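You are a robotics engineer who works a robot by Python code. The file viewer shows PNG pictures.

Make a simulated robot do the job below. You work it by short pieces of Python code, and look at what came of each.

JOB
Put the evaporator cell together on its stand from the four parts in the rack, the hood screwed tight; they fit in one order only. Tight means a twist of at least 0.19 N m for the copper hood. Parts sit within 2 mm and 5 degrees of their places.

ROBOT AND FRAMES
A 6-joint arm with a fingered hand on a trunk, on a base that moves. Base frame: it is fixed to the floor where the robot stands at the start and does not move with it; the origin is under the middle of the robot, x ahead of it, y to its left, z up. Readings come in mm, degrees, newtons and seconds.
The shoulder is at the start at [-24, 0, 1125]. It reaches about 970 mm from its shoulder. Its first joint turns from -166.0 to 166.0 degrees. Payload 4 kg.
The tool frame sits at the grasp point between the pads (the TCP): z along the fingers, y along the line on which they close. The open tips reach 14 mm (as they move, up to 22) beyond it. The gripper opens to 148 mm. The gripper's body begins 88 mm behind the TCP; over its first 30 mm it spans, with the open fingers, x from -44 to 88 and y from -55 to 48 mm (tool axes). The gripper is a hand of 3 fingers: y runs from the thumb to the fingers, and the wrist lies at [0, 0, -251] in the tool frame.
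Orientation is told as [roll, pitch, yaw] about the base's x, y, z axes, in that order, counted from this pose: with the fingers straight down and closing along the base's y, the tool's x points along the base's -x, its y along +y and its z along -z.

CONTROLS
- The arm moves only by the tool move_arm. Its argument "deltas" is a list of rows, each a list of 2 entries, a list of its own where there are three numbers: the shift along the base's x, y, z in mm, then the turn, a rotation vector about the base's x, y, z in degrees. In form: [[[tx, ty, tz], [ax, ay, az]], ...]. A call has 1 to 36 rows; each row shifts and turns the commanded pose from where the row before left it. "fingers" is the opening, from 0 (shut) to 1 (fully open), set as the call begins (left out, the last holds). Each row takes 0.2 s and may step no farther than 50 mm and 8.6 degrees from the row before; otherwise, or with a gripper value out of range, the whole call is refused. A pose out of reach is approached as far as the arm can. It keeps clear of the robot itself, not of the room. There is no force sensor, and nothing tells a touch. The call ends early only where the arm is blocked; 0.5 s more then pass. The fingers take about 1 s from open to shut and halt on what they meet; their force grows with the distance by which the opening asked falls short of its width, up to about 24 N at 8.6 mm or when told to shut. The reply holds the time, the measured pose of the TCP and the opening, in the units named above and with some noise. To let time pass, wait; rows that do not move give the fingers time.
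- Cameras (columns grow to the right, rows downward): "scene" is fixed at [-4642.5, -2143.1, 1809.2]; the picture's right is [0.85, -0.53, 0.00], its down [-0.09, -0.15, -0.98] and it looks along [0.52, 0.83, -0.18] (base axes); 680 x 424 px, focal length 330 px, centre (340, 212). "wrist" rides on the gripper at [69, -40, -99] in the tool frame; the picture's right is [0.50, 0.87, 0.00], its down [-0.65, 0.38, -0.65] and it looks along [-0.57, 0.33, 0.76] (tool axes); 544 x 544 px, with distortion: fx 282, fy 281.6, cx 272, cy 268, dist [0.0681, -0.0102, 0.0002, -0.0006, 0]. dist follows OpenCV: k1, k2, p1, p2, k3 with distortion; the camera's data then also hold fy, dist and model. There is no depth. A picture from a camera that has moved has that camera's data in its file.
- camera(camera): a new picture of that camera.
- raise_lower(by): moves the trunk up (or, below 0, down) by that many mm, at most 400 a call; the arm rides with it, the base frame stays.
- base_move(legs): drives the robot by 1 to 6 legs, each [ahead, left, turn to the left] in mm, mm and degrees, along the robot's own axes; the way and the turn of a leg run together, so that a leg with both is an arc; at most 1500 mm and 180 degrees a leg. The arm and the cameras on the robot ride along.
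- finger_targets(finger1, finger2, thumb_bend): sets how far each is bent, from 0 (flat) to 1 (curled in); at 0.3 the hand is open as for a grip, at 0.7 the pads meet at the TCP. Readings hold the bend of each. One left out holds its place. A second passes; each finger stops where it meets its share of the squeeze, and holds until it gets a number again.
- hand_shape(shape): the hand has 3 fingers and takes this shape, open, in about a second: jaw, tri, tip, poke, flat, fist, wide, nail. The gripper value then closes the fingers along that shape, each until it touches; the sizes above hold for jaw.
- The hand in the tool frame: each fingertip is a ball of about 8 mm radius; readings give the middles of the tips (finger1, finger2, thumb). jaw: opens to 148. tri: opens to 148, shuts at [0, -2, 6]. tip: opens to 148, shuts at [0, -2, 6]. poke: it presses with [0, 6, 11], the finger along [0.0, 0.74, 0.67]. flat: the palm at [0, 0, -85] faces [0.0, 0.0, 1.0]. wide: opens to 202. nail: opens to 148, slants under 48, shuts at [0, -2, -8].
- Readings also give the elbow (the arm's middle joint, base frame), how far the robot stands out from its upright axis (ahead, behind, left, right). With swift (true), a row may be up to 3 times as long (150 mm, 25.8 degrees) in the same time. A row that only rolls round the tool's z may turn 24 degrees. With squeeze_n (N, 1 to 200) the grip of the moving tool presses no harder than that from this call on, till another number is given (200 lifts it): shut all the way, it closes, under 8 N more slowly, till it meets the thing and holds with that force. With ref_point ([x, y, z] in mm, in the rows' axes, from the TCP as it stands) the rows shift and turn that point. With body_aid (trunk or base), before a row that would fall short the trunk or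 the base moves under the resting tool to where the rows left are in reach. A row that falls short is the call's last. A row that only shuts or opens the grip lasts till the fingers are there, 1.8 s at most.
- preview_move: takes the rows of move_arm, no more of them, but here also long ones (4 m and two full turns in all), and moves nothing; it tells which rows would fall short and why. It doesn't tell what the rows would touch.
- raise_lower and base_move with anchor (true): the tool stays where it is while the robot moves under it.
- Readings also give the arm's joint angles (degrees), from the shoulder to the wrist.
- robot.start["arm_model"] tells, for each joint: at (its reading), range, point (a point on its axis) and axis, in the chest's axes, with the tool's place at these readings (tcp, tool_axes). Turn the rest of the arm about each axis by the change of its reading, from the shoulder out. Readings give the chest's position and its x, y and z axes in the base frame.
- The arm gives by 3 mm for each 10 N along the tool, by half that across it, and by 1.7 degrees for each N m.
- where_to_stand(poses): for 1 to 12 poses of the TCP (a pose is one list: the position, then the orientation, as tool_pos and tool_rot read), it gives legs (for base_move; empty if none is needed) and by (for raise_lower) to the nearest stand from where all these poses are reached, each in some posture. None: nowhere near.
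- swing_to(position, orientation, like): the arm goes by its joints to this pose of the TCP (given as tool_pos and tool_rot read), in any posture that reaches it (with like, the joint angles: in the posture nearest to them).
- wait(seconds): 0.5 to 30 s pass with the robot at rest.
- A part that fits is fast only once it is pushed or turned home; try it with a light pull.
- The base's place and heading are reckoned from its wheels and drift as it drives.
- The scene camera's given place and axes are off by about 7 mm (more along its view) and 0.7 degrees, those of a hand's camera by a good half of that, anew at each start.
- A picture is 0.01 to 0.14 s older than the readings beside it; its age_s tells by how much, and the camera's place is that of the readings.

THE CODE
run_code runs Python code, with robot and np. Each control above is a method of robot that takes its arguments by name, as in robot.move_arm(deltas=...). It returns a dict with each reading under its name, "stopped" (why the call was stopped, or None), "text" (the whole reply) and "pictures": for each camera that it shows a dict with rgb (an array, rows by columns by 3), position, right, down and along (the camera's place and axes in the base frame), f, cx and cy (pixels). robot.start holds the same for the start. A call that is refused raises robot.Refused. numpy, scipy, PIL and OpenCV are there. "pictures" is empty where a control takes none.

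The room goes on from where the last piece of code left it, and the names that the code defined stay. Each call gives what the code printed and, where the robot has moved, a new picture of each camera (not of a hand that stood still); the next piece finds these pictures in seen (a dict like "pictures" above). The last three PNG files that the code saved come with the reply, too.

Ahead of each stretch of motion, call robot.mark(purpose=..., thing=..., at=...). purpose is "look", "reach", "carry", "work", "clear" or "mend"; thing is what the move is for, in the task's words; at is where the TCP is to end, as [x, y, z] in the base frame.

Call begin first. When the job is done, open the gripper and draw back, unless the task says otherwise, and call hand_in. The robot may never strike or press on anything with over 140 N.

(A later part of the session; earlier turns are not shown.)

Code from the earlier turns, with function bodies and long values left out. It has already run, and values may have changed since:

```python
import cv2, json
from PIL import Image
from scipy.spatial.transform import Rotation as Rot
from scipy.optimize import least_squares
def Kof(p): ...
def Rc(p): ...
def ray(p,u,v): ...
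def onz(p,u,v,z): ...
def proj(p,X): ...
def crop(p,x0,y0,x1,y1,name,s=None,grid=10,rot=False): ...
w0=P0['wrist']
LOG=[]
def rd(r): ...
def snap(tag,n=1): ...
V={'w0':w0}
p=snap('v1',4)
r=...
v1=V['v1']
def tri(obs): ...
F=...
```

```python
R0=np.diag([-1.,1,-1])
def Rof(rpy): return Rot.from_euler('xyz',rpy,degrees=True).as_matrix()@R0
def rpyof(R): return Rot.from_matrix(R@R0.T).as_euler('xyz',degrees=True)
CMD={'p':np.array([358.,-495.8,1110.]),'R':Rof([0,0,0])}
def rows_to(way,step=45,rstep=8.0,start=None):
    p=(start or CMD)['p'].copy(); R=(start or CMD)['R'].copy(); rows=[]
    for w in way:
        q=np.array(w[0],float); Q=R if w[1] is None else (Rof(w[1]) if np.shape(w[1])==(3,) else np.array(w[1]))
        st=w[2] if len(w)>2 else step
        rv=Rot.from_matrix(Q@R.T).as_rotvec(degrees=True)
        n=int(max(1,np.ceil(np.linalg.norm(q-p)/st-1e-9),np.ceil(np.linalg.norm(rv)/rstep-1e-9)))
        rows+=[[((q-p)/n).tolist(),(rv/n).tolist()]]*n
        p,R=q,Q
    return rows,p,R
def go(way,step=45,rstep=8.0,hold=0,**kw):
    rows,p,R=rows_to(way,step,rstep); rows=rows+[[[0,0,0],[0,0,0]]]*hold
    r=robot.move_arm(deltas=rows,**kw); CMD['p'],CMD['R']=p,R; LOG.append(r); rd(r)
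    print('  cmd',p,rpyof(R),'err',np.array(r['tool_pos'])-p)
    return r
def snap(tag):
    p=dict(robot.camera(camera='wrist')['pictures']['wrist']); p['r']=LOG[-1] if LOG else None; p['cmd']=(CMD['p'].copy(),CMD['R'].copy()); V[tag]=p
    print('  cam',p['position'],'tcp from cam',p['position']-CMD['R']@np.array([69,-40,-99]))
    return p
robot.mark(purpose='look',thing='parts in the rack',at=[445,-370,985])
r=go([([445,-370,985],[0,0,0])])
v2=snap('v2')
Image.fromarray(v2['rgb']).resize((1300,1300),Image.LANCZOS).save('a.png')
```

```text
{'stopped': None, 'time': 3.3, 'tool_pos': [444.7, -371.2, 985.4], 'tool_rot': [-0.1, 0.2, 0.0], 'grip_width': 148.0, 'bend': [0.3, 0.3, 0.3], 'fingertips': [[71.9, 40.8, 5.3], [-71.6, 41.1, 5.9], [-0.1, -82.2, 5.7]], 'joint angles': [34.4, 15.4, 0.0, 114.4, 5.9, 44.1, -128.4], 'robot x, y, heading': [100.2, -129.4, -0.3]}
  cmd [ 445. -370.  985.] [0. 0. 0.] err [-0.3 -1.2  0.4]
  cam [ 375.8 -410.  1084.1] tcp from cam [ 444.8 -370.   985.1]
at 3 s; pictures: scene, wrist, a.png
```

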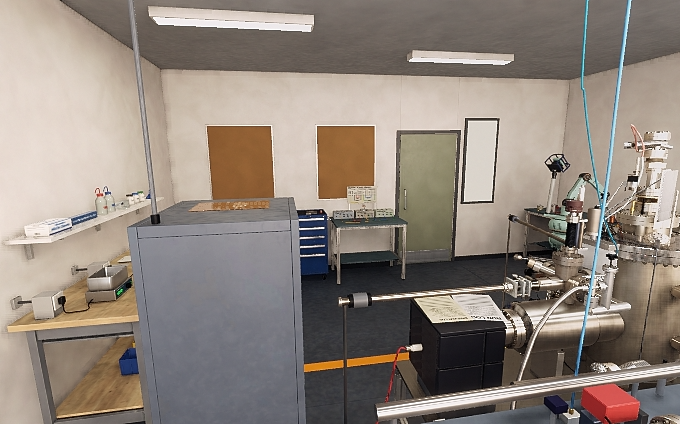

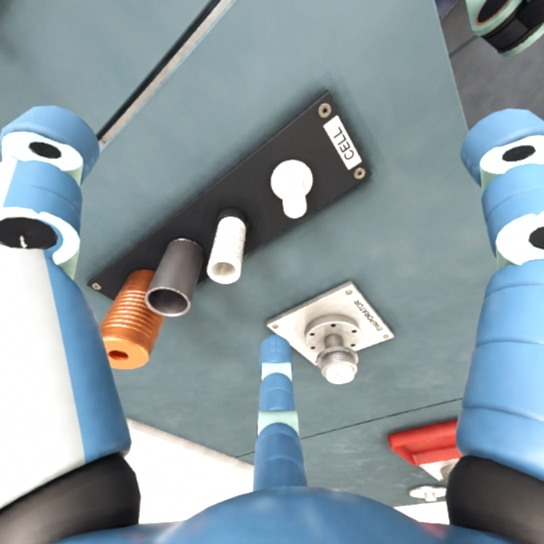

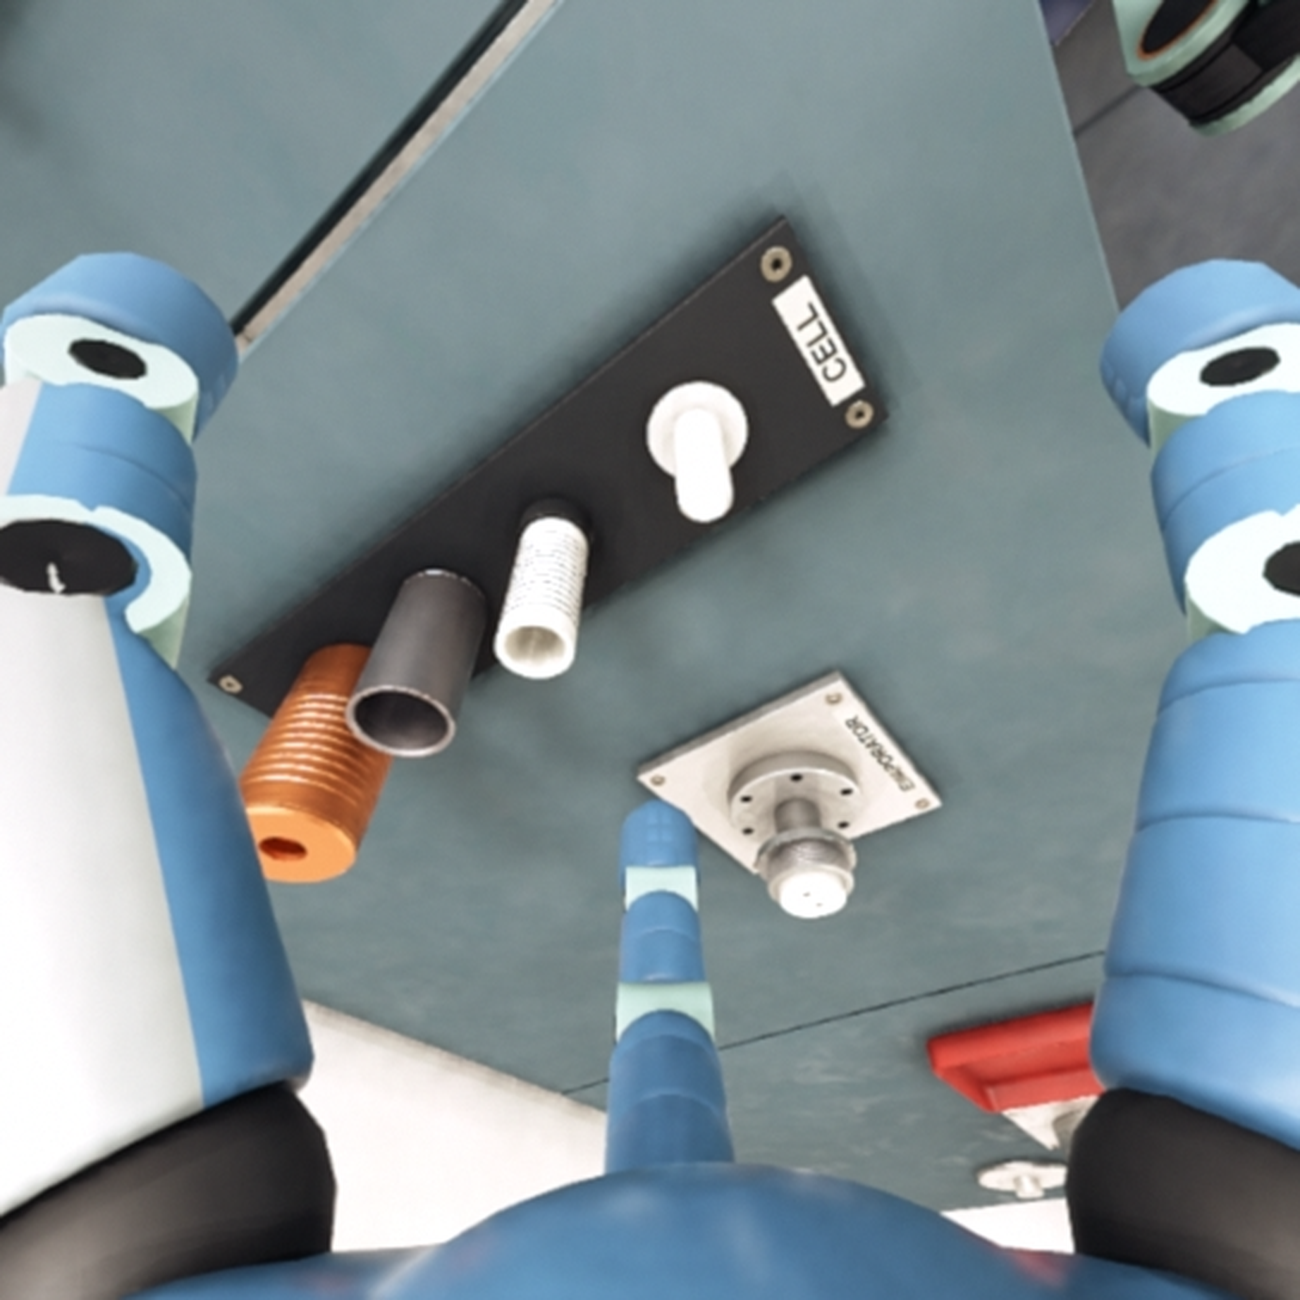

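```python
def gam(im,g=3): return (255*(im/255.)**g).astype(np.uint8)
crop(gam(v2['rgb'],3),195,145,325,295,'a.png')
crop(gam(v2['rgb'],2),295,305,375,395,'b.png')
crop(gam(v2['rgb'],0.6),130,195,260,325,'c.png')
```

```text
at 3 s; pictures: a.png, b.png, c.png
```

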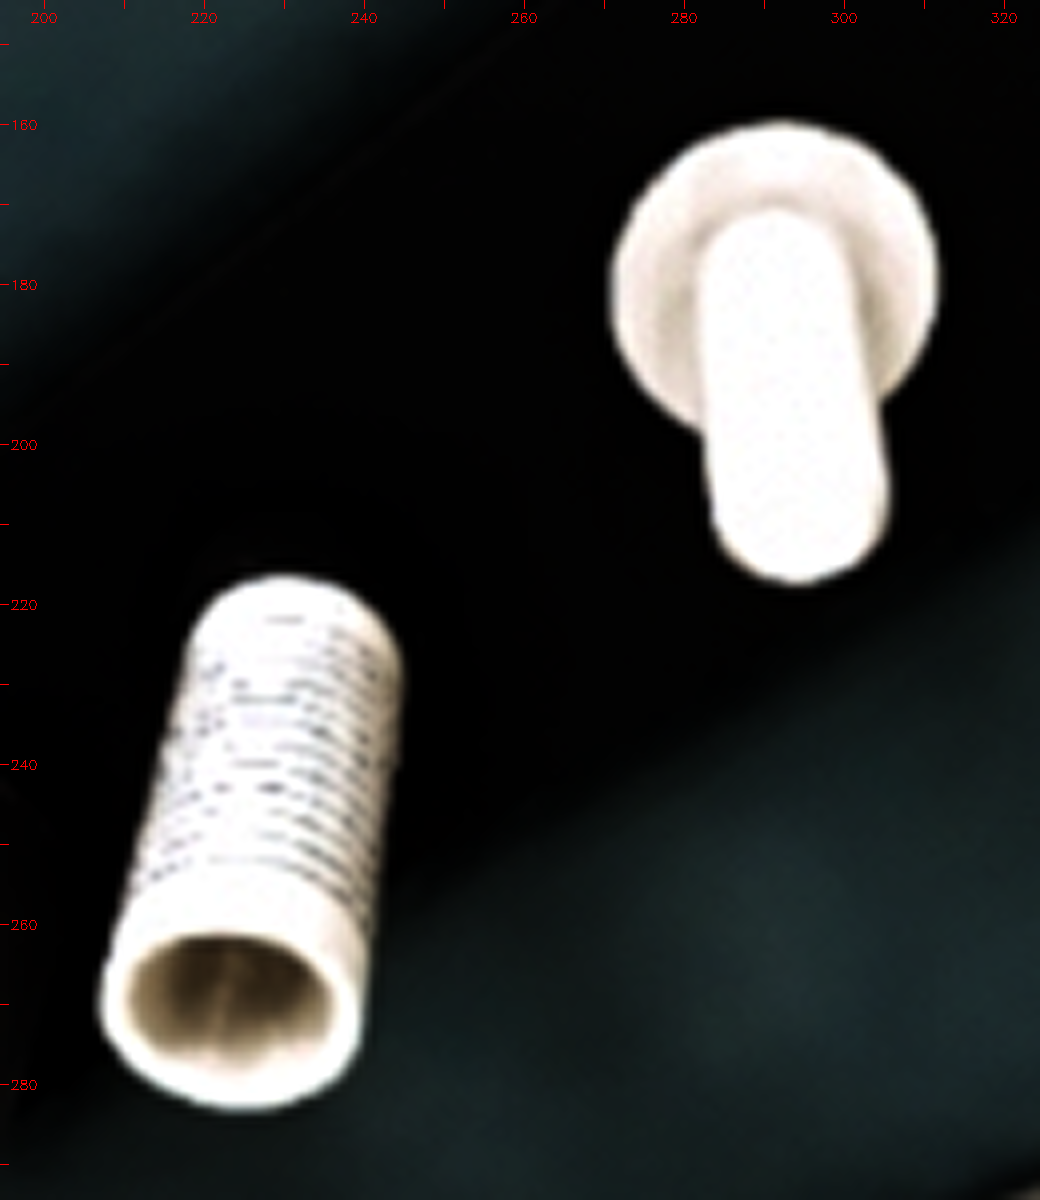

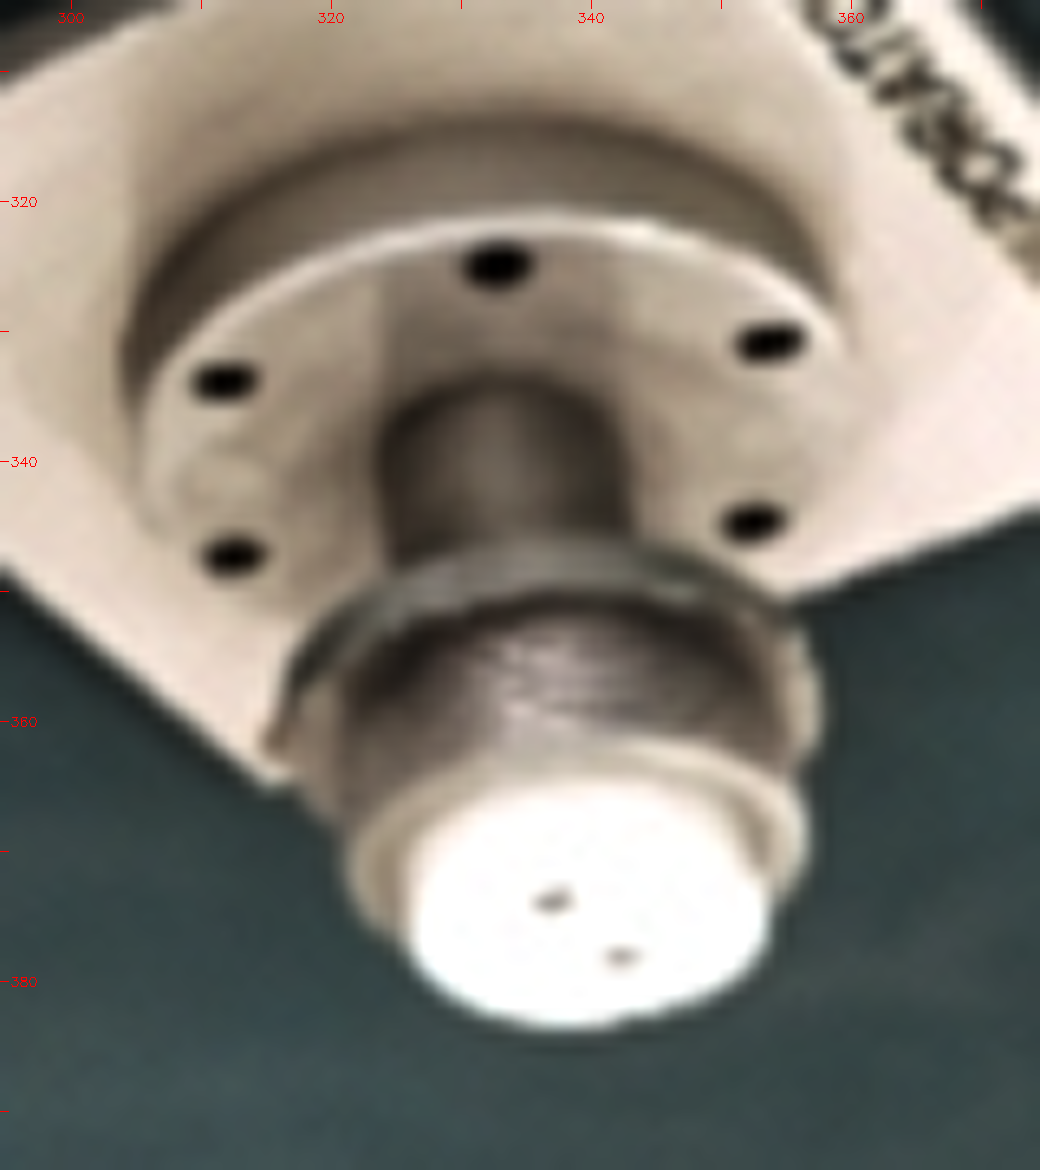

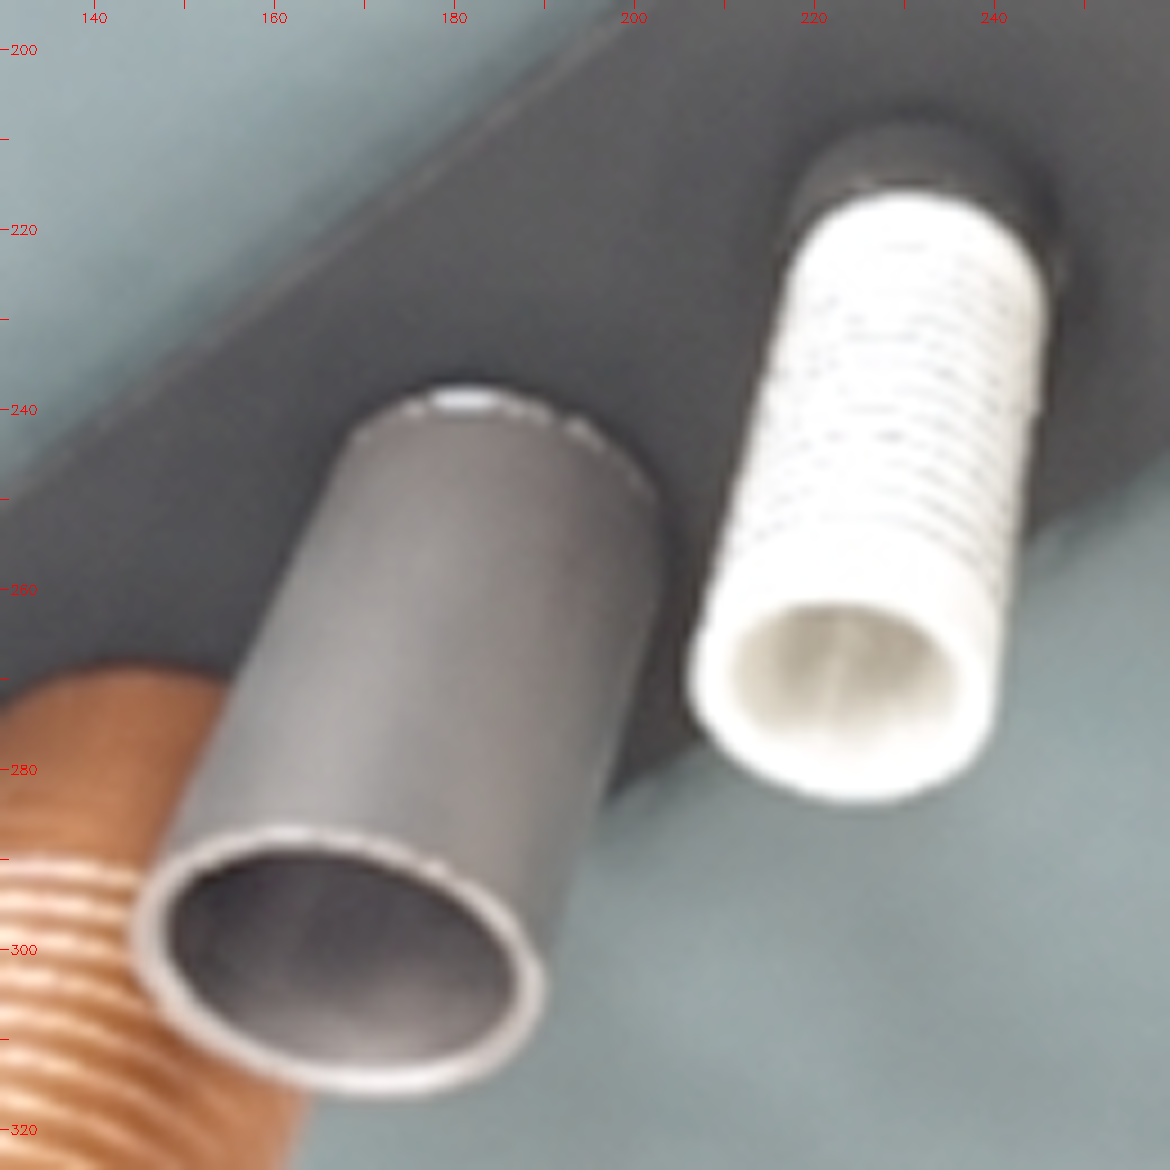

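```python
F2={'r1':(324.8,110.2),'r2':(359.6,173.2),'r3':(96,286),'s1':(348.3,292.2),'s2':(386,336),'s3':(274.8,325.8),'h1':(332.8,324.9),'h2':(353.7,330.9),'h3':(311.9,333.9),'heattop':(223.2,270),'shtop':(167.5,301.3),'hoodtop':(118.3,355),'fl':(291.4,180)}
for n,c in F2.items(): print(n,*tri([(v1,F[n][1]),(v2,c)]))
for z in (910,915,920,925):
    a=onz(v2,337,373.8,z);b=onz(v2,342.3,378,z); print(a,b,(a+b)/2,np.linalg.norm(a-b),np.degrees(np.arctan2(*(b-a)[1::-1])))
```

```text
r1 [ 399.44 -354.93  857.26] [array([ 0.8, -0.2]), array([-1.5,  0.6])]
r2 [ 421.11 -303.56  858.17] [array([ 0.9, -0.1]), array([-1.6,  0.3])]
r3 [ 664.76 -466.44  856.06] [array([-0. ,  0.2]), array([ 0. , -0.4])]
s1 [ 567.38 -177.12  807.1 ] [array([ 0.1, -0.2]), array([-0.2,  0.3])]
s2 [ 554.55 -150.73  877.92] [array([ 0.7, -0.3]), array([-1.1,  0.5])]
s3 [ 642.59 -251.39  843.27] [array([0. , 0.1]), array([ 0. , -0.1])]
h1 [ 603.44 -182.87  840.39] [array([0.2, 0.3]), array([-0.2, -0.4])]
h2 [ 593.63 -157.5   846.76] [array([0.6, 0.3]), array([-0.8, -0.4])]
h3 [ 620.95 -206.84  853.06] [array([0.2, 0.3]), array([-0.2, -0.4])]
heattop [ 517.6  -371.31  921.64] [array([ 0.1, -0.3]), array([-0.1,  0.5])]
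shtop [ 574.38 -397.22  920.02] [array([-0., -0.]), array([0. , 0.1])]
hoodtop [ 638.11 -415.22  940.29] [array([0.1, 0.4]), array([-0.1, -0.7])]
fl [ 453.79 -347.27  856.41] [array([ 0.4, -0.3]), array([-0.7,  0.5])]
[ 608.93 -186.57  910.  ] [ 613.23 -175.22  910.  ] [ 611.08 -180.89  910.  ] 12.133877187627778 69.22887765612606
[ 602.24 -192.98  915.  ] [ 606.42 -181.96  915.  ] [ 604.33 -187.47  915.  ] 11.785402828419562 69.22887765612715
[ 595.54 -199.4   920.  ] [ 599.6  -188.71  920.  ] [ 597.57 -194.05  920.  ] 11.436928469211438 69.22887765612668
[ 588.85 -205.82  925.  ] [ 592.78 -195.45  925.  ] [ 590.81 -200.63  925.  ] 11.088454110003275 69.22887765612671
at 3 s; pictures: none, as the robot has not moved
```

```python
robot.mark(purpose='look',thing='stand and its two holes',at=[603,-200,960])
r=go([([603,-200,960],[0,0,40])])
v3=snap('v3')
crop(gam(v3['rgb'],2),200,160,345,305,'b.png')
Image.fromarray(v3['rgb']).resize((1300,1300),Image.LANCZOS).save('a.png')
```

```text
{'stopped': None, 'time': 4.9, 'tool_pos': [603.3, -201.3, 960.0], 'tool_rot': [0.0, 0.1, 40.1], 'grip_width': 148.0, 'bend': [0.3, 0.3, 0.3], 'fingertips': [[71.9, 40.8, 5.3], [-71.6, 41.1, 5.9], [-0.1, -82.2, 5.7]], 'joint angles': [8.0, 27.9, 0.0, 95.5, 1.4, 49.2, -138.9], 'robot x, y, heading': [100.2, -129.4, -0.3]}
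  cmd [ 603. -200.  960.] [ 0.  0. 40.] err [ 0.3 -1.3  0. ]
  cam [ 576.8 -277.2 1059.3] tcp from cam [ 603.95 -202.21  960.3 ]
at 5 s; pictures: scene, wrist, b.png, a.png
```

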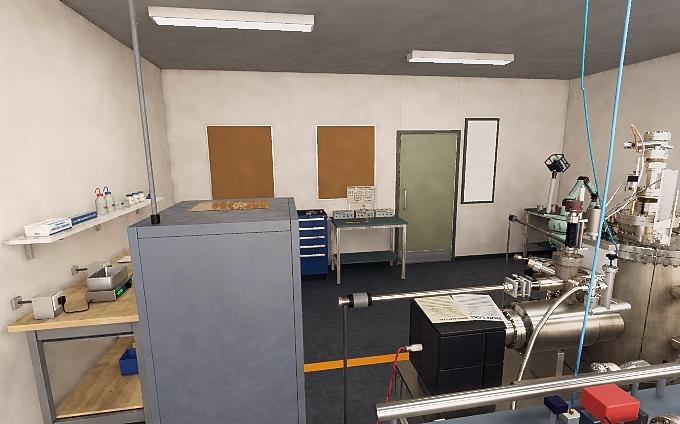

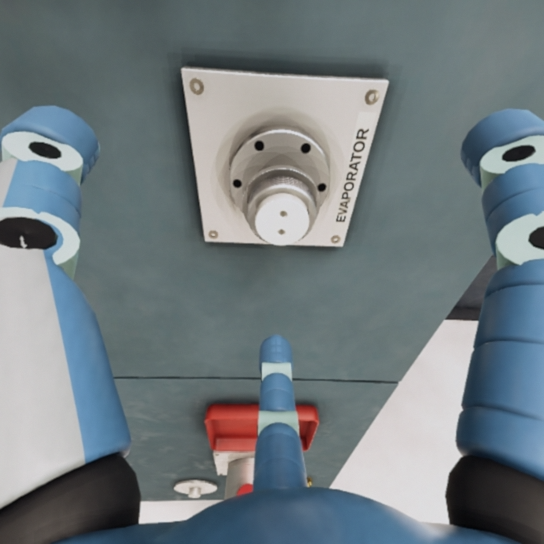

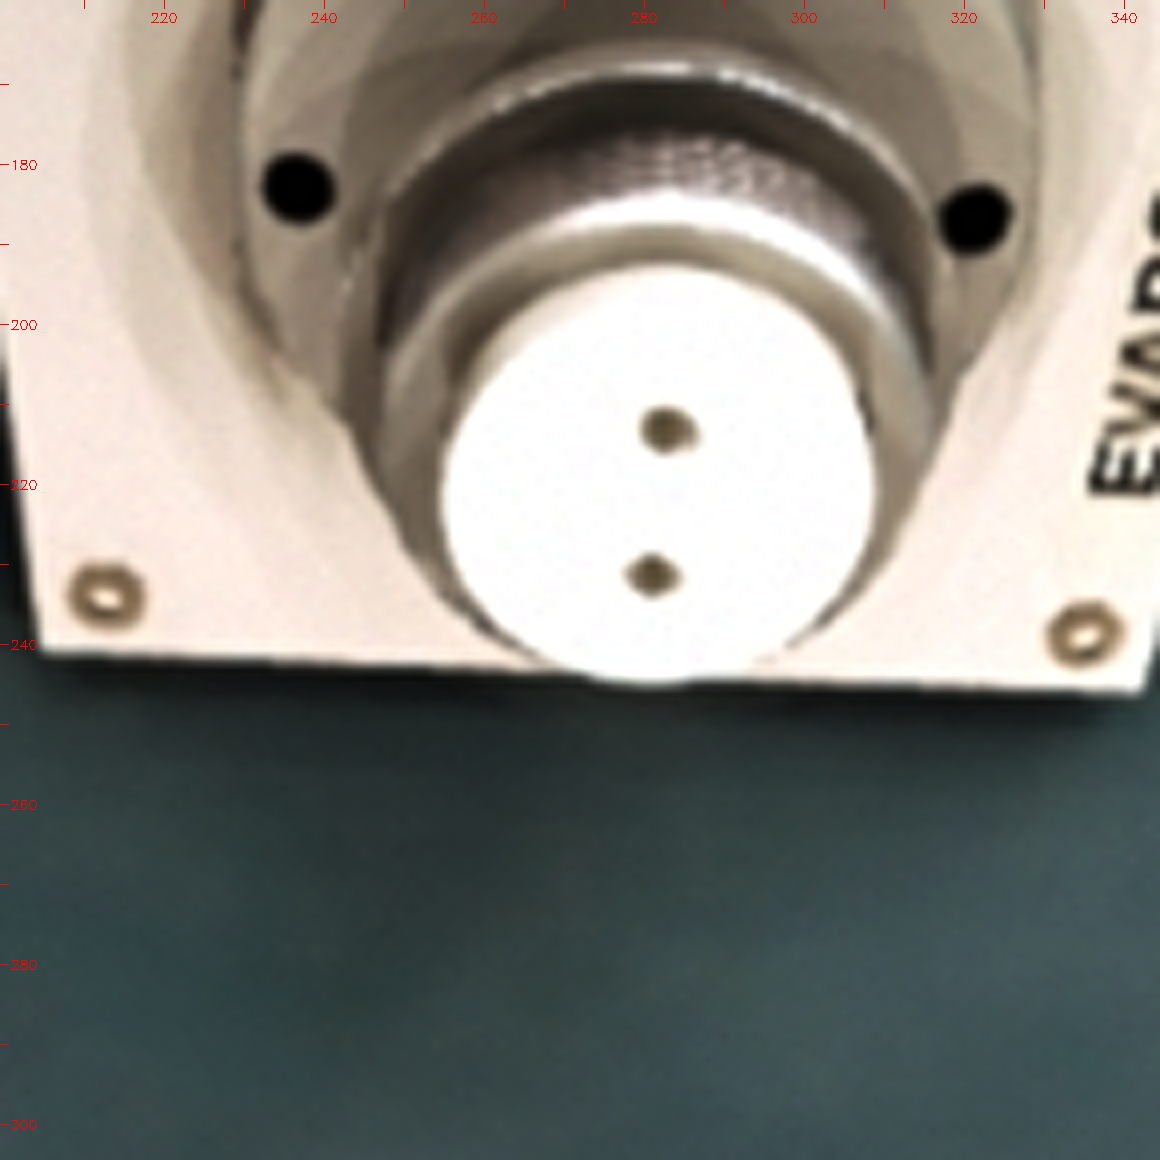

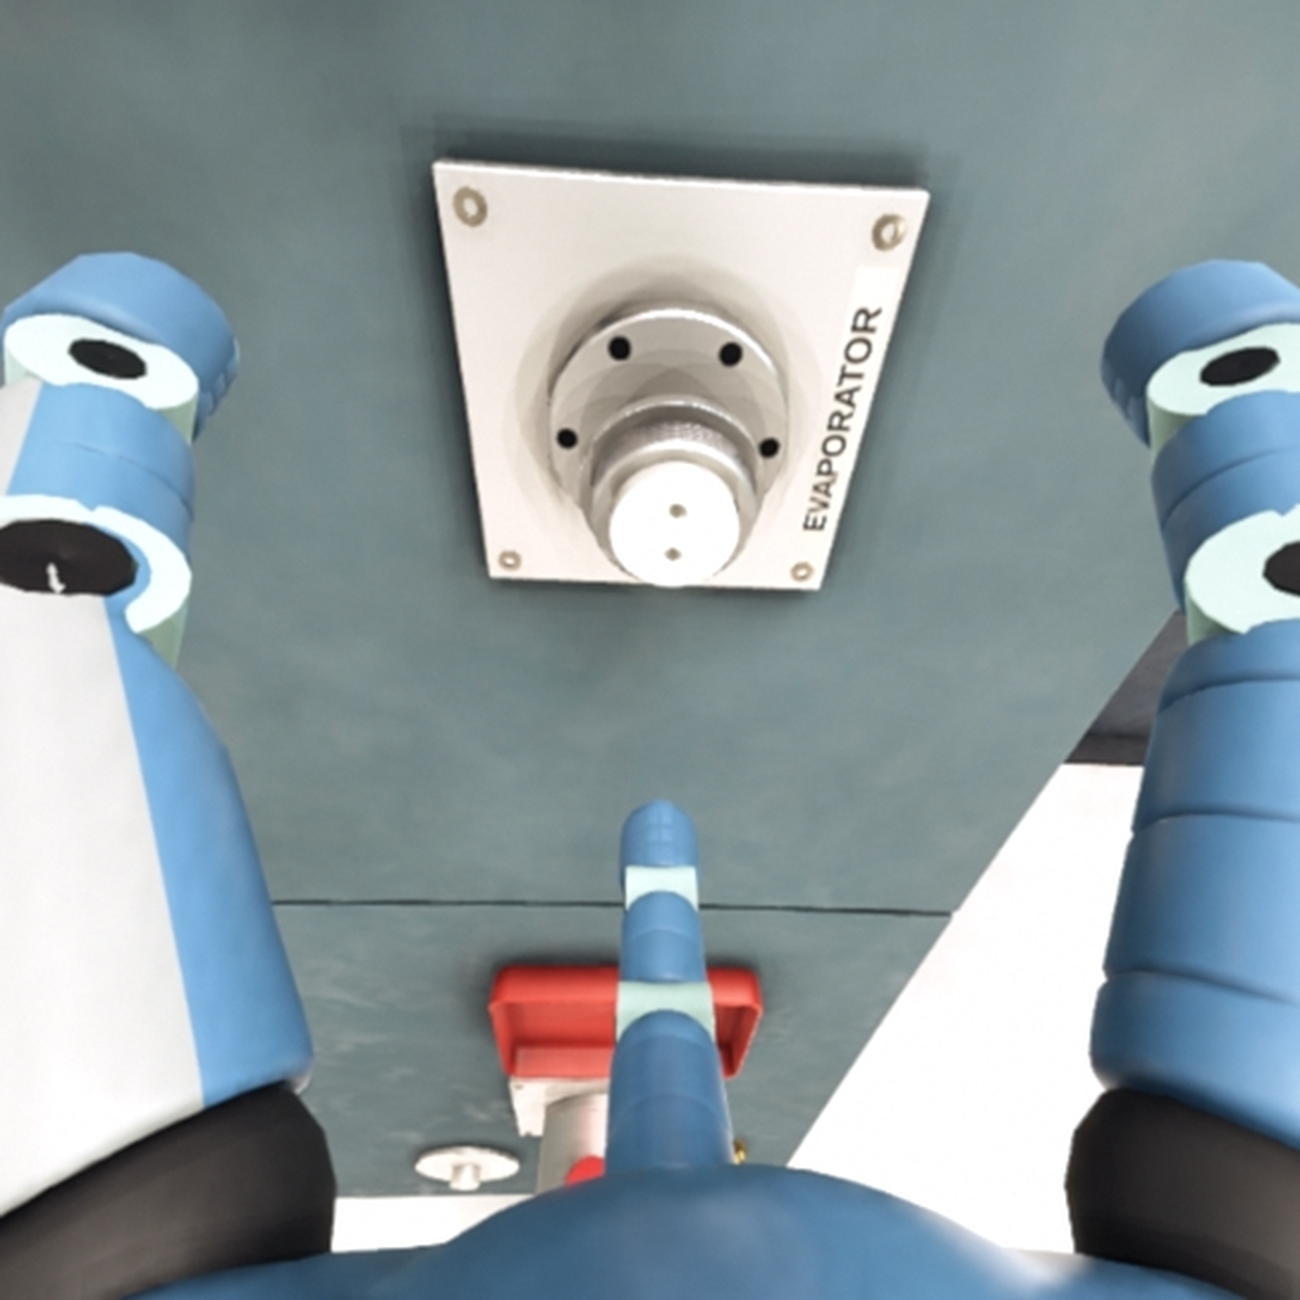

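```python
from scipy import ndimage as ndi
def gray(p): return p['rgb'].astype(float).mean(2)
def blob(p,uv,r,sign=-1,it=6):
    g=gray(p); u,v=uv
    for _ in range(it):
        ys,xs=np.mgrid[-r-1.5:r+1.51:0.25,-r-1.5:r+1.51:0.25]
        val=ndi.map_coordinates(g,[ys+v,xs+u],order=1,mode='nearest'); rr=np.hypot(xs,ys)
        ring=(rr>r)&(rr<r+1.5); A=np.c_[np.ones(ring.sum()),xs[ring],ys[ring]]
        c=np.linalg.lstsq(A,val[ring],rcond=None)[0]; bg=c[0]+c[1]*xs+c[2]*ys
        w=sign*(val-bg)*(rr<=r); w=np.clip(w-0.2*w.max(),0,0.5*w.max())
        u+=(w*xs).sum()/w.sum(); v+=(w*ys).sum()/w.sum()
    return np.array([u,v])
# features: name -> (u,v,r,sign)
OBS={
'w0':{'r1':(228.4,216.1,4.5,1),'r2':(254.1,242,4,1),'r3':(110,299.7,3.5,1),'s1':(266.3,302.7,3,-1),'s2':(297.8,330,2.5,-1),'s3':(224.7,324.2,2.5,-1),'h1':(259.3,323.3,2.5,-1),'h2':(273.6,326.8,2.5,-1),'h3':(247.6,329,2.5,-1)},
'v1':{'r1':(345.3,202.3,4.5,1),'r2':(363.1,230,4,1),'r3':(199.7,290.5,3.5,1),'s1':(355.6,294.8,3,-1),'s2':(379.6,323.6,2.5,-1),'s3':(306.2,317,2.5,-1),'h1':(345.1,316,2.5,-1),'h2':(358.5,319.9,2.5,-1),'h3':(331.2,321.9,2.5,-1),'h4':(331,331.2,2.5,-1)},
'v2':{'r1':(324.8,110.2,8.5,1),'r2':(359.6,173.2,7,1),'r3':(96,286,5,1),'s1':(348.3,292.2,4,-1),'s2':(386,336,3.5,-1),'s3':(274.8,325.8,3.5,-1),'h1':(332.8,324.9,3.2,-1),'h2':(353.7,330.9,3.2,-1),'h3':(311.9,333.9,3.2,-1),'h4':(312.4,347.3,3.2,-1),'h6':(352.4,344.7,3.2,-1),'p1':(337,373.8,2.5,-1),'p2':(342.3,378,2.5,-1)},
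'v3':{'s1':(371.5,96.6,9,-1),'s2':(335,238.6,6,-1),'s3':(196.3,85.5,9.5,-1),'s4':(213,234,6,-1),'h1':(305.2,148,6.5,-1),'h2':(321.3,186.8,6,-1),'h3':(258.7,145.4,6.5,-1),'h4':(236.7,183,6,-1),'p1':(283,213.2,5,-1),'p2':(281,231.3,5,-1)}}
OBS['v2']['h6x']=OBS['v2'].pop('h6')
UV={t:{n:blob(V[t],o[:2],o[2],o[3]) for n,o in d.items()} for t,d in OBS.items()}
for t in UV: print(t,{n:tuple(np.round(UV[t][n]-OBS[t][n][:2],1)) for n in UV[t] if np.abs(UV[t][n]-OBS[t][n][:2]).max()>0.4})
for n in UV['v3']:
    z={'s':856,'h':868,'p':915}[n[0]]
    print(n,onz(v3,*UV['v3'][n],z), onz(v2,*UV['v2'][n],z) if n in UV['v2'] else '')
print(onz(v2,*UV['v2']['h6x'],868))
```

```text
w0 {'s2': (np.float64(-0.6), np.float64(-0.0)), 's3': (np.float64(0.6), np.float64(0.1))}
v1 {'s2': (np.float64(-0.5), np.float64(-0.1)), 's3': (np.float64(0.6), np.float64(0.3))}
v2 {'r1': (np.float64(-0.6), np.float64(-0.4)), 's2': (np.float64(-0.7), np.float64(-0.4)), 's3': (np.float64(0.2), np.float64(0.5))}
v3 {'s1': (np.float64(-1.6), np.float64(0.4)), 's3': (np.float64(0.2), np.float64(0.6))}
s1 [ 532.54 -221.91  856.  ] [ 532.94 -218.15  856.  ]
s2 [ 573.15 -124.88  856.  ] [ 571.86 -124.15  856.  ]
s3 [ 629.73 -263.09  856.  ] [ 629.32 -258.9   856.  ]
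s4 [ 670.84 -165.59  856.  ] 
h1 [ 577.24 -211.34  868.  ] [ 578.14 -207.8   868.  ]
h2 [ 573.56 -181.54  868.  ] [ 574.22 -178.57  868.  ]
h3 [ 605.11 -223.09  868.  ] [ 605.7  -219.28  868.  ]
h4 [ 629.15 -204.79  868.  ] [ 629.09 -201.78  868.  ]
p1 [ 598.84 -197.01  915.  ] [ 602.25 -192.79  915.  ]
p2 [ 603.81 -185.51  915.  ] [ 606.64 -181.72  915.  ]
[ 597.55 -160.79  868.  ]
at 5 s; pictures: none, as the robot has not moved
```

```python
al=np.radians(40.87)
rt=np.array([.5,.8660254,0]); alg=np.array([-.8660254*np.sin(al),.5*np.sin(al),np.cos(al)]); dn=np.cross(alg,rt)
RTC=np.stack([rt,dn,alg],1); TTC=np.array([69.3,-40,-99.])
print(RTC.T, (R0@RTC).T*100)
K=Kof(w0); DIST=np.array(w0['dist'])
def pj(C,Rw,X):
    Xc=(np.atleast_2d(X)-C)@Rw; x=Xc[:,0]/Xc[:,2]; y=Xc[:,1]/Xc[:,2]; r2=x*x+y*y
    k1,k2,p1,p2,_=DIST; f=1+k1*r2+k2*r2*r2
    xd=x*f+2*p1*x*y+p2*(r2+2*x*x); yd=y*f+p1*(r2+2*y*y)+2*p2*x*y
    return np.c_[K[0,0]*xd+K[0,2],K[1,1]*yd+K[1,2]]
def rv(v): return Rot.from_rotvec(np.radians(v)).as_matrix()
def tcp_from_cam(p):
    R=Rc(p)@RTC.T; U,_,Vt=np.linalg.svd(R); R=U@Vt
    return p['position']-R@TTC,R
for t in V: 
    a,R=tcp_from_cam(V[t]); print(t,a,rpyof(R))
# tool pose priors
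PRI={}
def setpri(t,sp=0.6,sr=0.08):
    p=V[t]; a,R=tcp_from_cam(p)
    pos=(a+np.array(p['r']['tool_pos'])+p['cmd'][0])/3
    Rm=Rot.from_matrix([R,Rof(p['r']['tool_rot']),p['cmd'][1]]).mean().as_matrix()
    PRI[t]=(pos,Rm,sp,sr)
PRI['w0']=(np.array([258.2,-366.7,1109.6]),Rof([0,0.05,0]),5,0.4)
PRI['v1']=(np.array([357.6,-495.6,1110.4]),Rof([0,0,0]),0.8,0.08)
setpri('v2');setpri('v3')
def pol(c,r,a,z): a=np.radians(a); return np.array([c[0]+r*np.cos(a),c[1]+r*np.sin(a),z])
S0=dict(cx=602,cy=-192,phi=-22.7,sa=53,zs=856,rb=29,zf=868,d=6,zt=915,pphi=67.3,r1x=399,r1y=-355,r2x=421,r2y=-303,r3x=662,r3y=-467,zr=857)
def feat(S,n):
    c=(S['cx'],S['cy']); f=S['phi']
    if n[0]=='s': return pol(c,S['sa']*2**.5,f+{'s1':225,'s2':135,'s3':-45,'s4':45}[n],S['zs'])
    if n[0]=='h': return pol(c,S['rb'],f+{'h1':240,'h2':180,'h3':300,'h4':0,'h6x':120,'h5':60}[n],S['zf'])
    if n[0]=='p': return pol(c,S['d'],S['pphi']+(180 if n=='p1' else 0),S['zt'])
    if n=='r4': return np.array([S['r3x']+S['r2x']-S['r1x'],S['r3y']+S['r2y']-S['r1y'],S['zr']])
    if n[0]=='r': return np.array([S[n+'x'],S[n+'y'],S['zr']])
EXTRA=[]  # functions (S,cams,tools)->residuals
def BA(S0,tags=None,verbose=True,he_sig=(3,0.4)):
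    global HE,CAM,TOOL,SS
    tags=tags or list(PRI); keys=list(S0)
    def unpack(x):
        S=dict(zip(keys,x[:len(keys)])); he=x[len(keys):len(keys)+6]; cams={};tools={}
        for i,t in enumerate(tags):
            d=x[len(keys)+6+6*i:][:6]; pos=PRI[t][0]+d[:3]; R=rv(d[3:])@PRI[t][1]
            tools[t]=(pos,R); cams[t]=(pos+R@(TTC+he[:3]),R@RTC@rv(he[3:]))
        return S,he,cams,tools
    def res(x):
        S,he,cams,tools=unpack(x); out=[he[:3]/he_sig[0],he[3:]/he_sig[1],(x[:len(keys)]-np.array([S0[k] for k in keys]))/100]
        for i,t in enumerate(tags):
            d=x[len(keys)+6+6*i:][:6]; out+=[d[:3]/PRI[t][2],d[3:]/PRI[t][3]]
            if UV.get(t):
                ns=list(UV[t]); e=pj(*cams[t],np.array([feat(S,n) for n in ns]))-np.array([UV[t][n] for n in ns])
                w=np.array([0.6 if n[0]=='s' else 0.35 if n[0]=='r' else 0.2 for n in ns]); out.append((e/w[:,None]).ravel())
        for f in EXTRA: out.append(f(S,cams,tools))
        return np.concatenate(out)
    x0=np.r_[[S0[k] for k in keys],np.zeros(6+6*len(tags))]
    s=least_squares(res,x0,loss='soft_l1',f_scale=2.)
    SS,HE,CAM,TOOL=unpack(s.x); sd=np.sqrt(np.diag(np.linalg.inv(s.jac.T@s.jac)))
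    if verbose:
        print('cost',s.cost,len(s.fun)); print(', '.join(f'{k}={SS[k]:.2f}±{sd[i]:.2f}' for i,k in enumerate(keys))); print('HE',HE,sd[len(keys):len(keys)+6])
        for i,t in enumerate(tags): print(t,TOOL[t][0],rpyof(TOOL[t][1]),'dev',s.x[len(keys)+6+6*i:][:6])
    return s
s=BA(S0)
for t in UV: print(t,{n:tuple(np.round(pj(*CAM[t],feat(SS,n))[0]-UV[t][n],1).tolist()) for n in UV[t]})
```

```text
[[ 0.5   0.87  0.  ]
 [-0.65  0.38 -0.65]
 [-0.57  0.33  0.76]] [[-50.    86.6    0.  ]
 [ 65.49  37.81  65.43]
 [ 56.67  32.72 -75.62]]
w0 [ 257.54 -367.29 1109.59] [-0.03 -0.01 -0.03]
v1 [ 358.67 -495.36 1110.69] [-0.03 -0.01  0.07]
v2 [ 444.77 -370.23  984.78] [-0.22  0.14  0.12]
v3 [ 603.86 -201.93  960.28] [ 0.07  0.06 40.13]
cost 11.085314843364078 131
cx=600.76±2.31, cy=-192.77±2.01, phi=-23.01±0.30, sa=51.40±0.36, zs=861.56±3.36, rb=29.21±0.20, zf=874.33±3.32, d=5.97±0.10, zt=922.37±3.20, pphi=66.71±0.80, r1x=400.55±1.87, r1y=-354.11±2.24, r2x=422.53±1.76, r2y=-301.96±2.22, r3x=660.71±3.12, r3y=-464.40±2.93, zr=860.64±3.35
HE [-1.94 -0.66  0.03 -0.29  0.36  0.32] [2.04 2.33 2.99 0.12 0.18 0.22]
w0 [ 258.87 -365.11 1109.1 ] [-0.2  -0.23 -0.19] dev [ 0.67  1.59 -0.5  -0.2  -0.28 -0.19]
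v1 [ 357.46 -495.42 1110.31] [-0.01 -0.    0.06] dev [-0.14  0.18 -0.09 -0.01 -0.    0.06]
v2 [ 444.89 -370.72  985.12] [-0.12  0.08  0.01] dev [ 0.07 -0.24  0.06 -0.01 -0.03 -0.03]
v3 [ 603.39 -200.96  960.09] [ 0.08  0.11 40.06] dev [-0.    0.12  0.    0.01  0.08 -0.01]
w0 {'r1': (0.2, 0.1), 'r2': (0.0, -0.1), 'r3': (0.0, 0.2), 's1': (-0.0, -0.1), 's2': (0.3, 0.2), 's3': (-0.4, 0.1), 'h1': (-0.1, -0.1), 'h2': (0.1, 0.0), 'h3': (-0.1, 0.0)}
v1 {'r1': (0.0, 0.2), 'r2': (-0.2, -0.2), 'r3': (0.0, 0.2), 's1': (-0.1, -0.1), 's2': (0.2, 0.3), 's3': (-0.2, -0.1), 'h1': (0.0, -0.1), 'h2': (0.1, -0.1), 'h3': (-0.2, -0.0), 'h4': (0.1, 0.1)}
v2 {'r1': (-0.1, -0.2), 'r2': (0.1, 0.1), 'r3': (-0.0, -0.2), 's1': (-0.2, -0.1), 's2': (-0.2, 0.3), 's3': (0.1, 0.0), 'h1': (-0.1, 0.1), 'h2': (-0.1, 0.0), 'h3': (-0.0, 0.0), 'h4': (0.1, 0.1), 'p1': (0.2, -0.1), 'p2': (0.1, -0.0), 'h6x': (-0.2, 0.0)}
v3 {'s1': (0.7, -0.2), 's2': (-0.1, -0.2), 's3': (0.6, 0.2), 's4': (0.3, -0.1), 'h1': (-0.0, -0.0), 'h2': (0.0, -0.0), 'h3': (0.1, 0.0), 'h4': (-0.0, -0.0), 'p1': (-0.2, 0.0), 'p2': (-0.1, 0.0)}
at 5 s; pictures: none, as the robot has not moved
```

```python
def basis(a):
    a=np.array(a,float); a/=np.linalg.norm(a); e1=np.array([1.,0,0])-a*a[0]
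    if np.linalg.norm(e1)<0.3: e1=np.array([0,1.,0])-a*a[1]
    e1/=np.linalg.norm(e1); return e1,np.cross(a,e1),a
def circ(c,r,th,a=(0,0,1)):
    e1,e2,_=basis(a); th=np.radians(np.atleast_1d(th)); return np.array(c)+r*(np.cos(th)[:,None]*e1+np.sin(th)[:,None]*e2)
def sil(C,c,r,hs,side,a=(0,0,1)):
    a=np.array(a,float); a/=np.linalg.norm(a); d=np.array(C)-np.array(c); d-=a*(d@a); L=np.linalg.norm(d); d/=L; n=np.cross(a,d)
    k=r/L; off=r*(k*d+side*np.sqrt(1-k*k)*n)
    return np.array(c)+off+np.array(hs)[:,None]*a
def edges(p,uv,nrm,w=2.0,pol=0,ch=None):
    im=p['rgb'].astype(float); ts=np.arange(-w-1,w+1.01,0.1); out=[];st=[]
    for q,n in zip(uv,nrm):
        pts=q+ts[:,None]*n
        prof=np.stack([ndi.map_coordinates(im[...,c],[pts[:,1],pts[:,0]],order=3,prefilter=False,mode='nearest') for c in range(3)],1)
        g=np.gradient(prof,0.1,axis=0)
        gg=np.linalg.norm(g,axis=1)/1.732 if pol==0 else pol*g.mean(1)
        gg=np.where(np.abs(ts)<=w,gg,-1); i=np.argmax(gg)
        ok=abs(ts[i])<w-0.05
        m=(np.abs(ts-ts[i])<=0.8)&(gg>0.7*gg[i]); t=(ts[m]*(gg[m]-0.7*gg[i])).sum()/max((gg[m]-0.7*gg[i]).sum(),1e-9) if gg[i]>0 else 0
        out.append(q+t*n); st.append(gg[i] if ok else 0)
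    return np.array(out),np.array(st)
def normals(uv,ctr):
    t=np.gradient(uv,axis=0); n=np.c_[t[:,1],-t[:,0]]; n/=np.linalg.norm(n,axis=1)[:,None]
    return n*np.sign(((uv-ctr)*n).sum(1))[:,None]
def overlay(t,curves,box,name,g=1,pts=None):
    x0,y0,x1,y1=box; s=int(1200/max(x1-x0,y1-y0))
    c=cv2.resize(np.ascontiguousarray(gam(V[t]['rgb'],g)[y0:y1,x0:x1]),None,fx=s,fy=s,interpolation=cv2.INTER_CUBIC)
    for X in curves:
        uv=pj(*CAM[t],X); q=(uv-[x0,y0]+.5)*s
        for a in q: cv2.circle(c,(int(a[0]),int(a[1])),1,(255,0,0),-1)
    if pts is not None:
        for a in (pts-[x0,y0]+.5)*s: cv2.circle(c,(int(a[0]),int(a[1])),2,(0,200,0),-1)
    for x in range((x0//10+1)*10,x1,10):
        X=int((x-x0+.5)*s); cv2.line(c,(X,0),(X,8),(255,0,0),1); 
        if x%20==0: cv2.putText(c,str(x),(X-14,22),0,0.45,(255,0,0),1)
    for y in range((y0//10+1)*10,y1,10):
        Y=int((y-y0+.5)*s); cv2.line(c,(0,Y),(8,Y),(255,0,0),1); 
        if y%20==0: cv2.putText(c,str(y),(10,Y+5),0,0.45,(255,0,0),1)
    Image.fromarray(c).save(name)
def cp(t): 
    C,R=CAM[t]; q=dict(V[t]); q['position']=C; q['right'],q['down'],q['along']=R.T; return q
for n,c in F2.items():
    if n in('heattop','shtop','hoodtop','fl'): print(n,*tri([(cp('w0'),F[n][0]),(cp('v1'),F[n][1]),(cp('v2'),c)]))
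print(tri([(cp('w0'),(214.3,264)),(cp('v1'),(329.7,252)),(cp('v2'),(294.5,206.5))]))
TH=np.arange(0,360,4)
def cyl(t,c,r,z0,z1): 
    hs=np.linspace(0,z1-z0,30); b=(c[0],c[1],z0)
    return [circ(b,r,TH),circ((c[0],c[1],z1),r,TH),sil(CAM[t][0],b,r,hs,1),sil(CAM[t][0],b,r,hs,-1)]
cur=cyl('v2',(513.5,-372.6),12,870,927.5)+cyl('v2',(571,-397.5),18,860.5,925.5)+cyl('v2',(632,-416),24,860.5,945)+cyl('v2',(453.5,-347.5),16.5,860.5,862)+cyl('v2',(453.5,-347.5),8,862,905)
overlay('v2',cur,(90,145,325,380),'a.png')
```

```text
heattop [ 514.89 -372.02  927.36] [array([-0.1,  0.2]), array([-0.1, -0.3]), array([0.3, 0.1])]
shtop [ 571.51 -396.95  924.73] [array([-0.2, -0.1]), array([-0., -0.]), array([0.4, 0.3])]
hoodtop [ 634.41 -415.02  944.13] [array([-0.,  0.]), array([0. , 0.2]), array([ 0. , -0.4])]
fl [ 453.47 -347.14  862.7 ] [array([-0.1, -0.3]), array([-0. ,  0.3]), array([ 0.1, -0. ])]
(array([ 454.9 , -346.62,  904.53]), [array([-0.1, -0.1]), array([ 0.1, -0.2]), array([0. , 0.6])])
at 5 s; pictures: a.png
```

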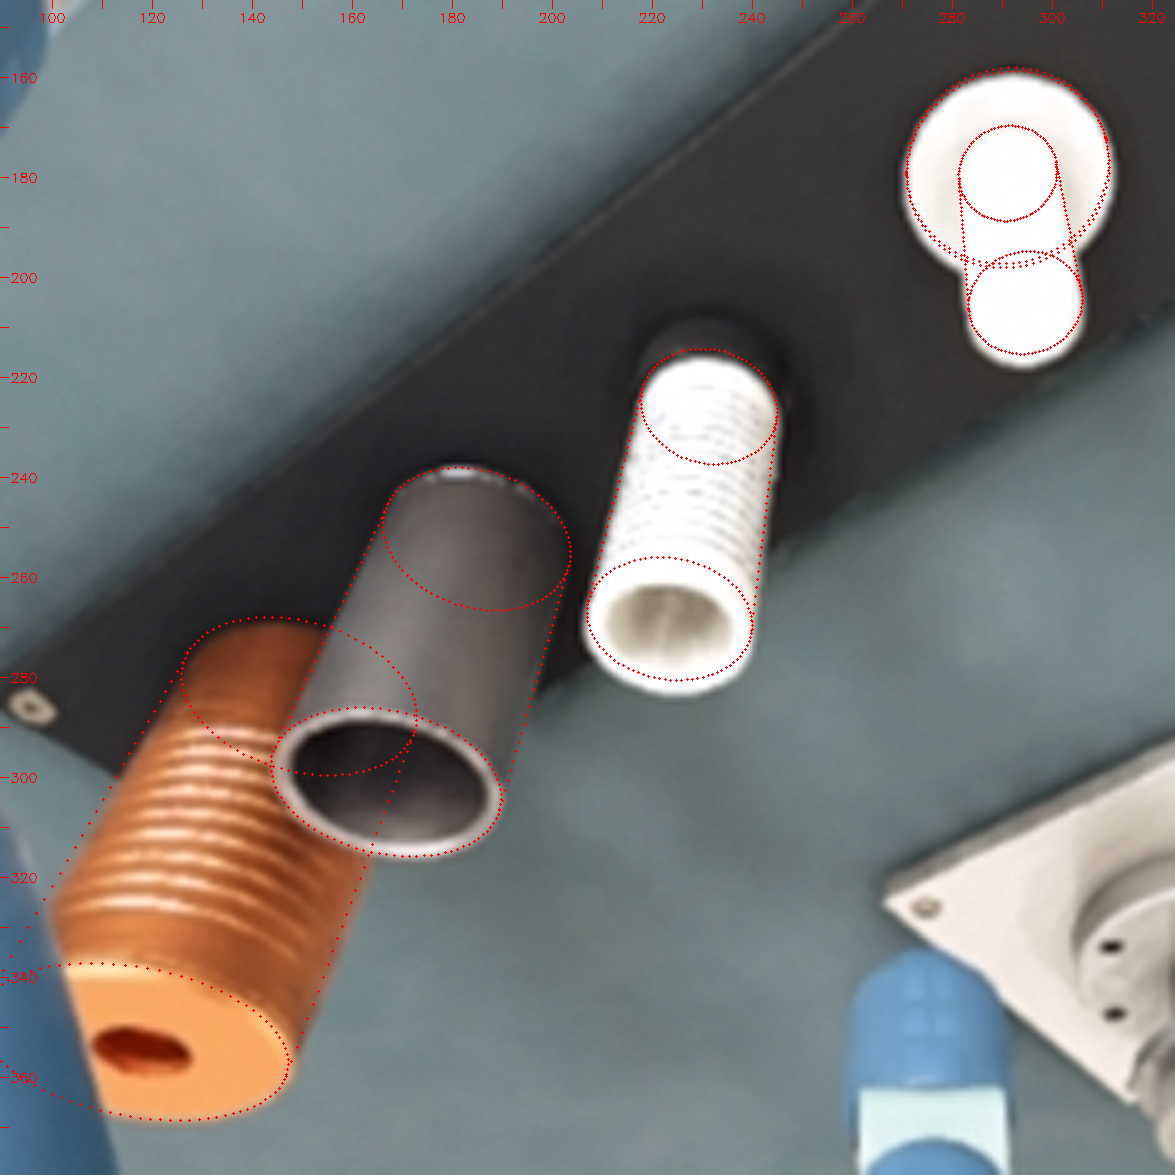

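```python
robot.mark(purpose='reach',thing='heater',at=[514.5,-372.3,922])
r=go([([560,-290,972],[0,0,24]),([514.5,-372.3,960],[0,0,7.5])],fingers=0.36)
v4=snap('v4'); setpri('v4')
Image.fromarray(v4['rgb']).resize((1300,1300),Image.LANCZOS).save('a.png')
```

```text
{'stopped': None, 'time': 6.6, 'tool_pos': [515.8, -371.0, 962.3], 'tool_rot': [0.2, -0.2, 7.5], 'grip_width': 57.6, 'bend': [0.55, 0.55, 0.53], 'fingertips': [[30.0, 18.3, 5.6], [-30.4, 18.1, 6.1], [0.2, -38.9, 6.2]], 'joint angles': [29.8, 24.7, 0.0, 102.7, 5.6, 46.1, -131.0], 'robot x, y, heading': [100.1, -129.4, -0.3]}
  cmd [ 514.5 -372.3  960. ] [0.  0.  7.5] err [1.3 1.3 2.3]
  cam [ 451.1 -421.2 1061. ] tcp from cam [ 514.29 -372.54  962.  ]
at 7 s; pictures: scene, wrist, a.png
```

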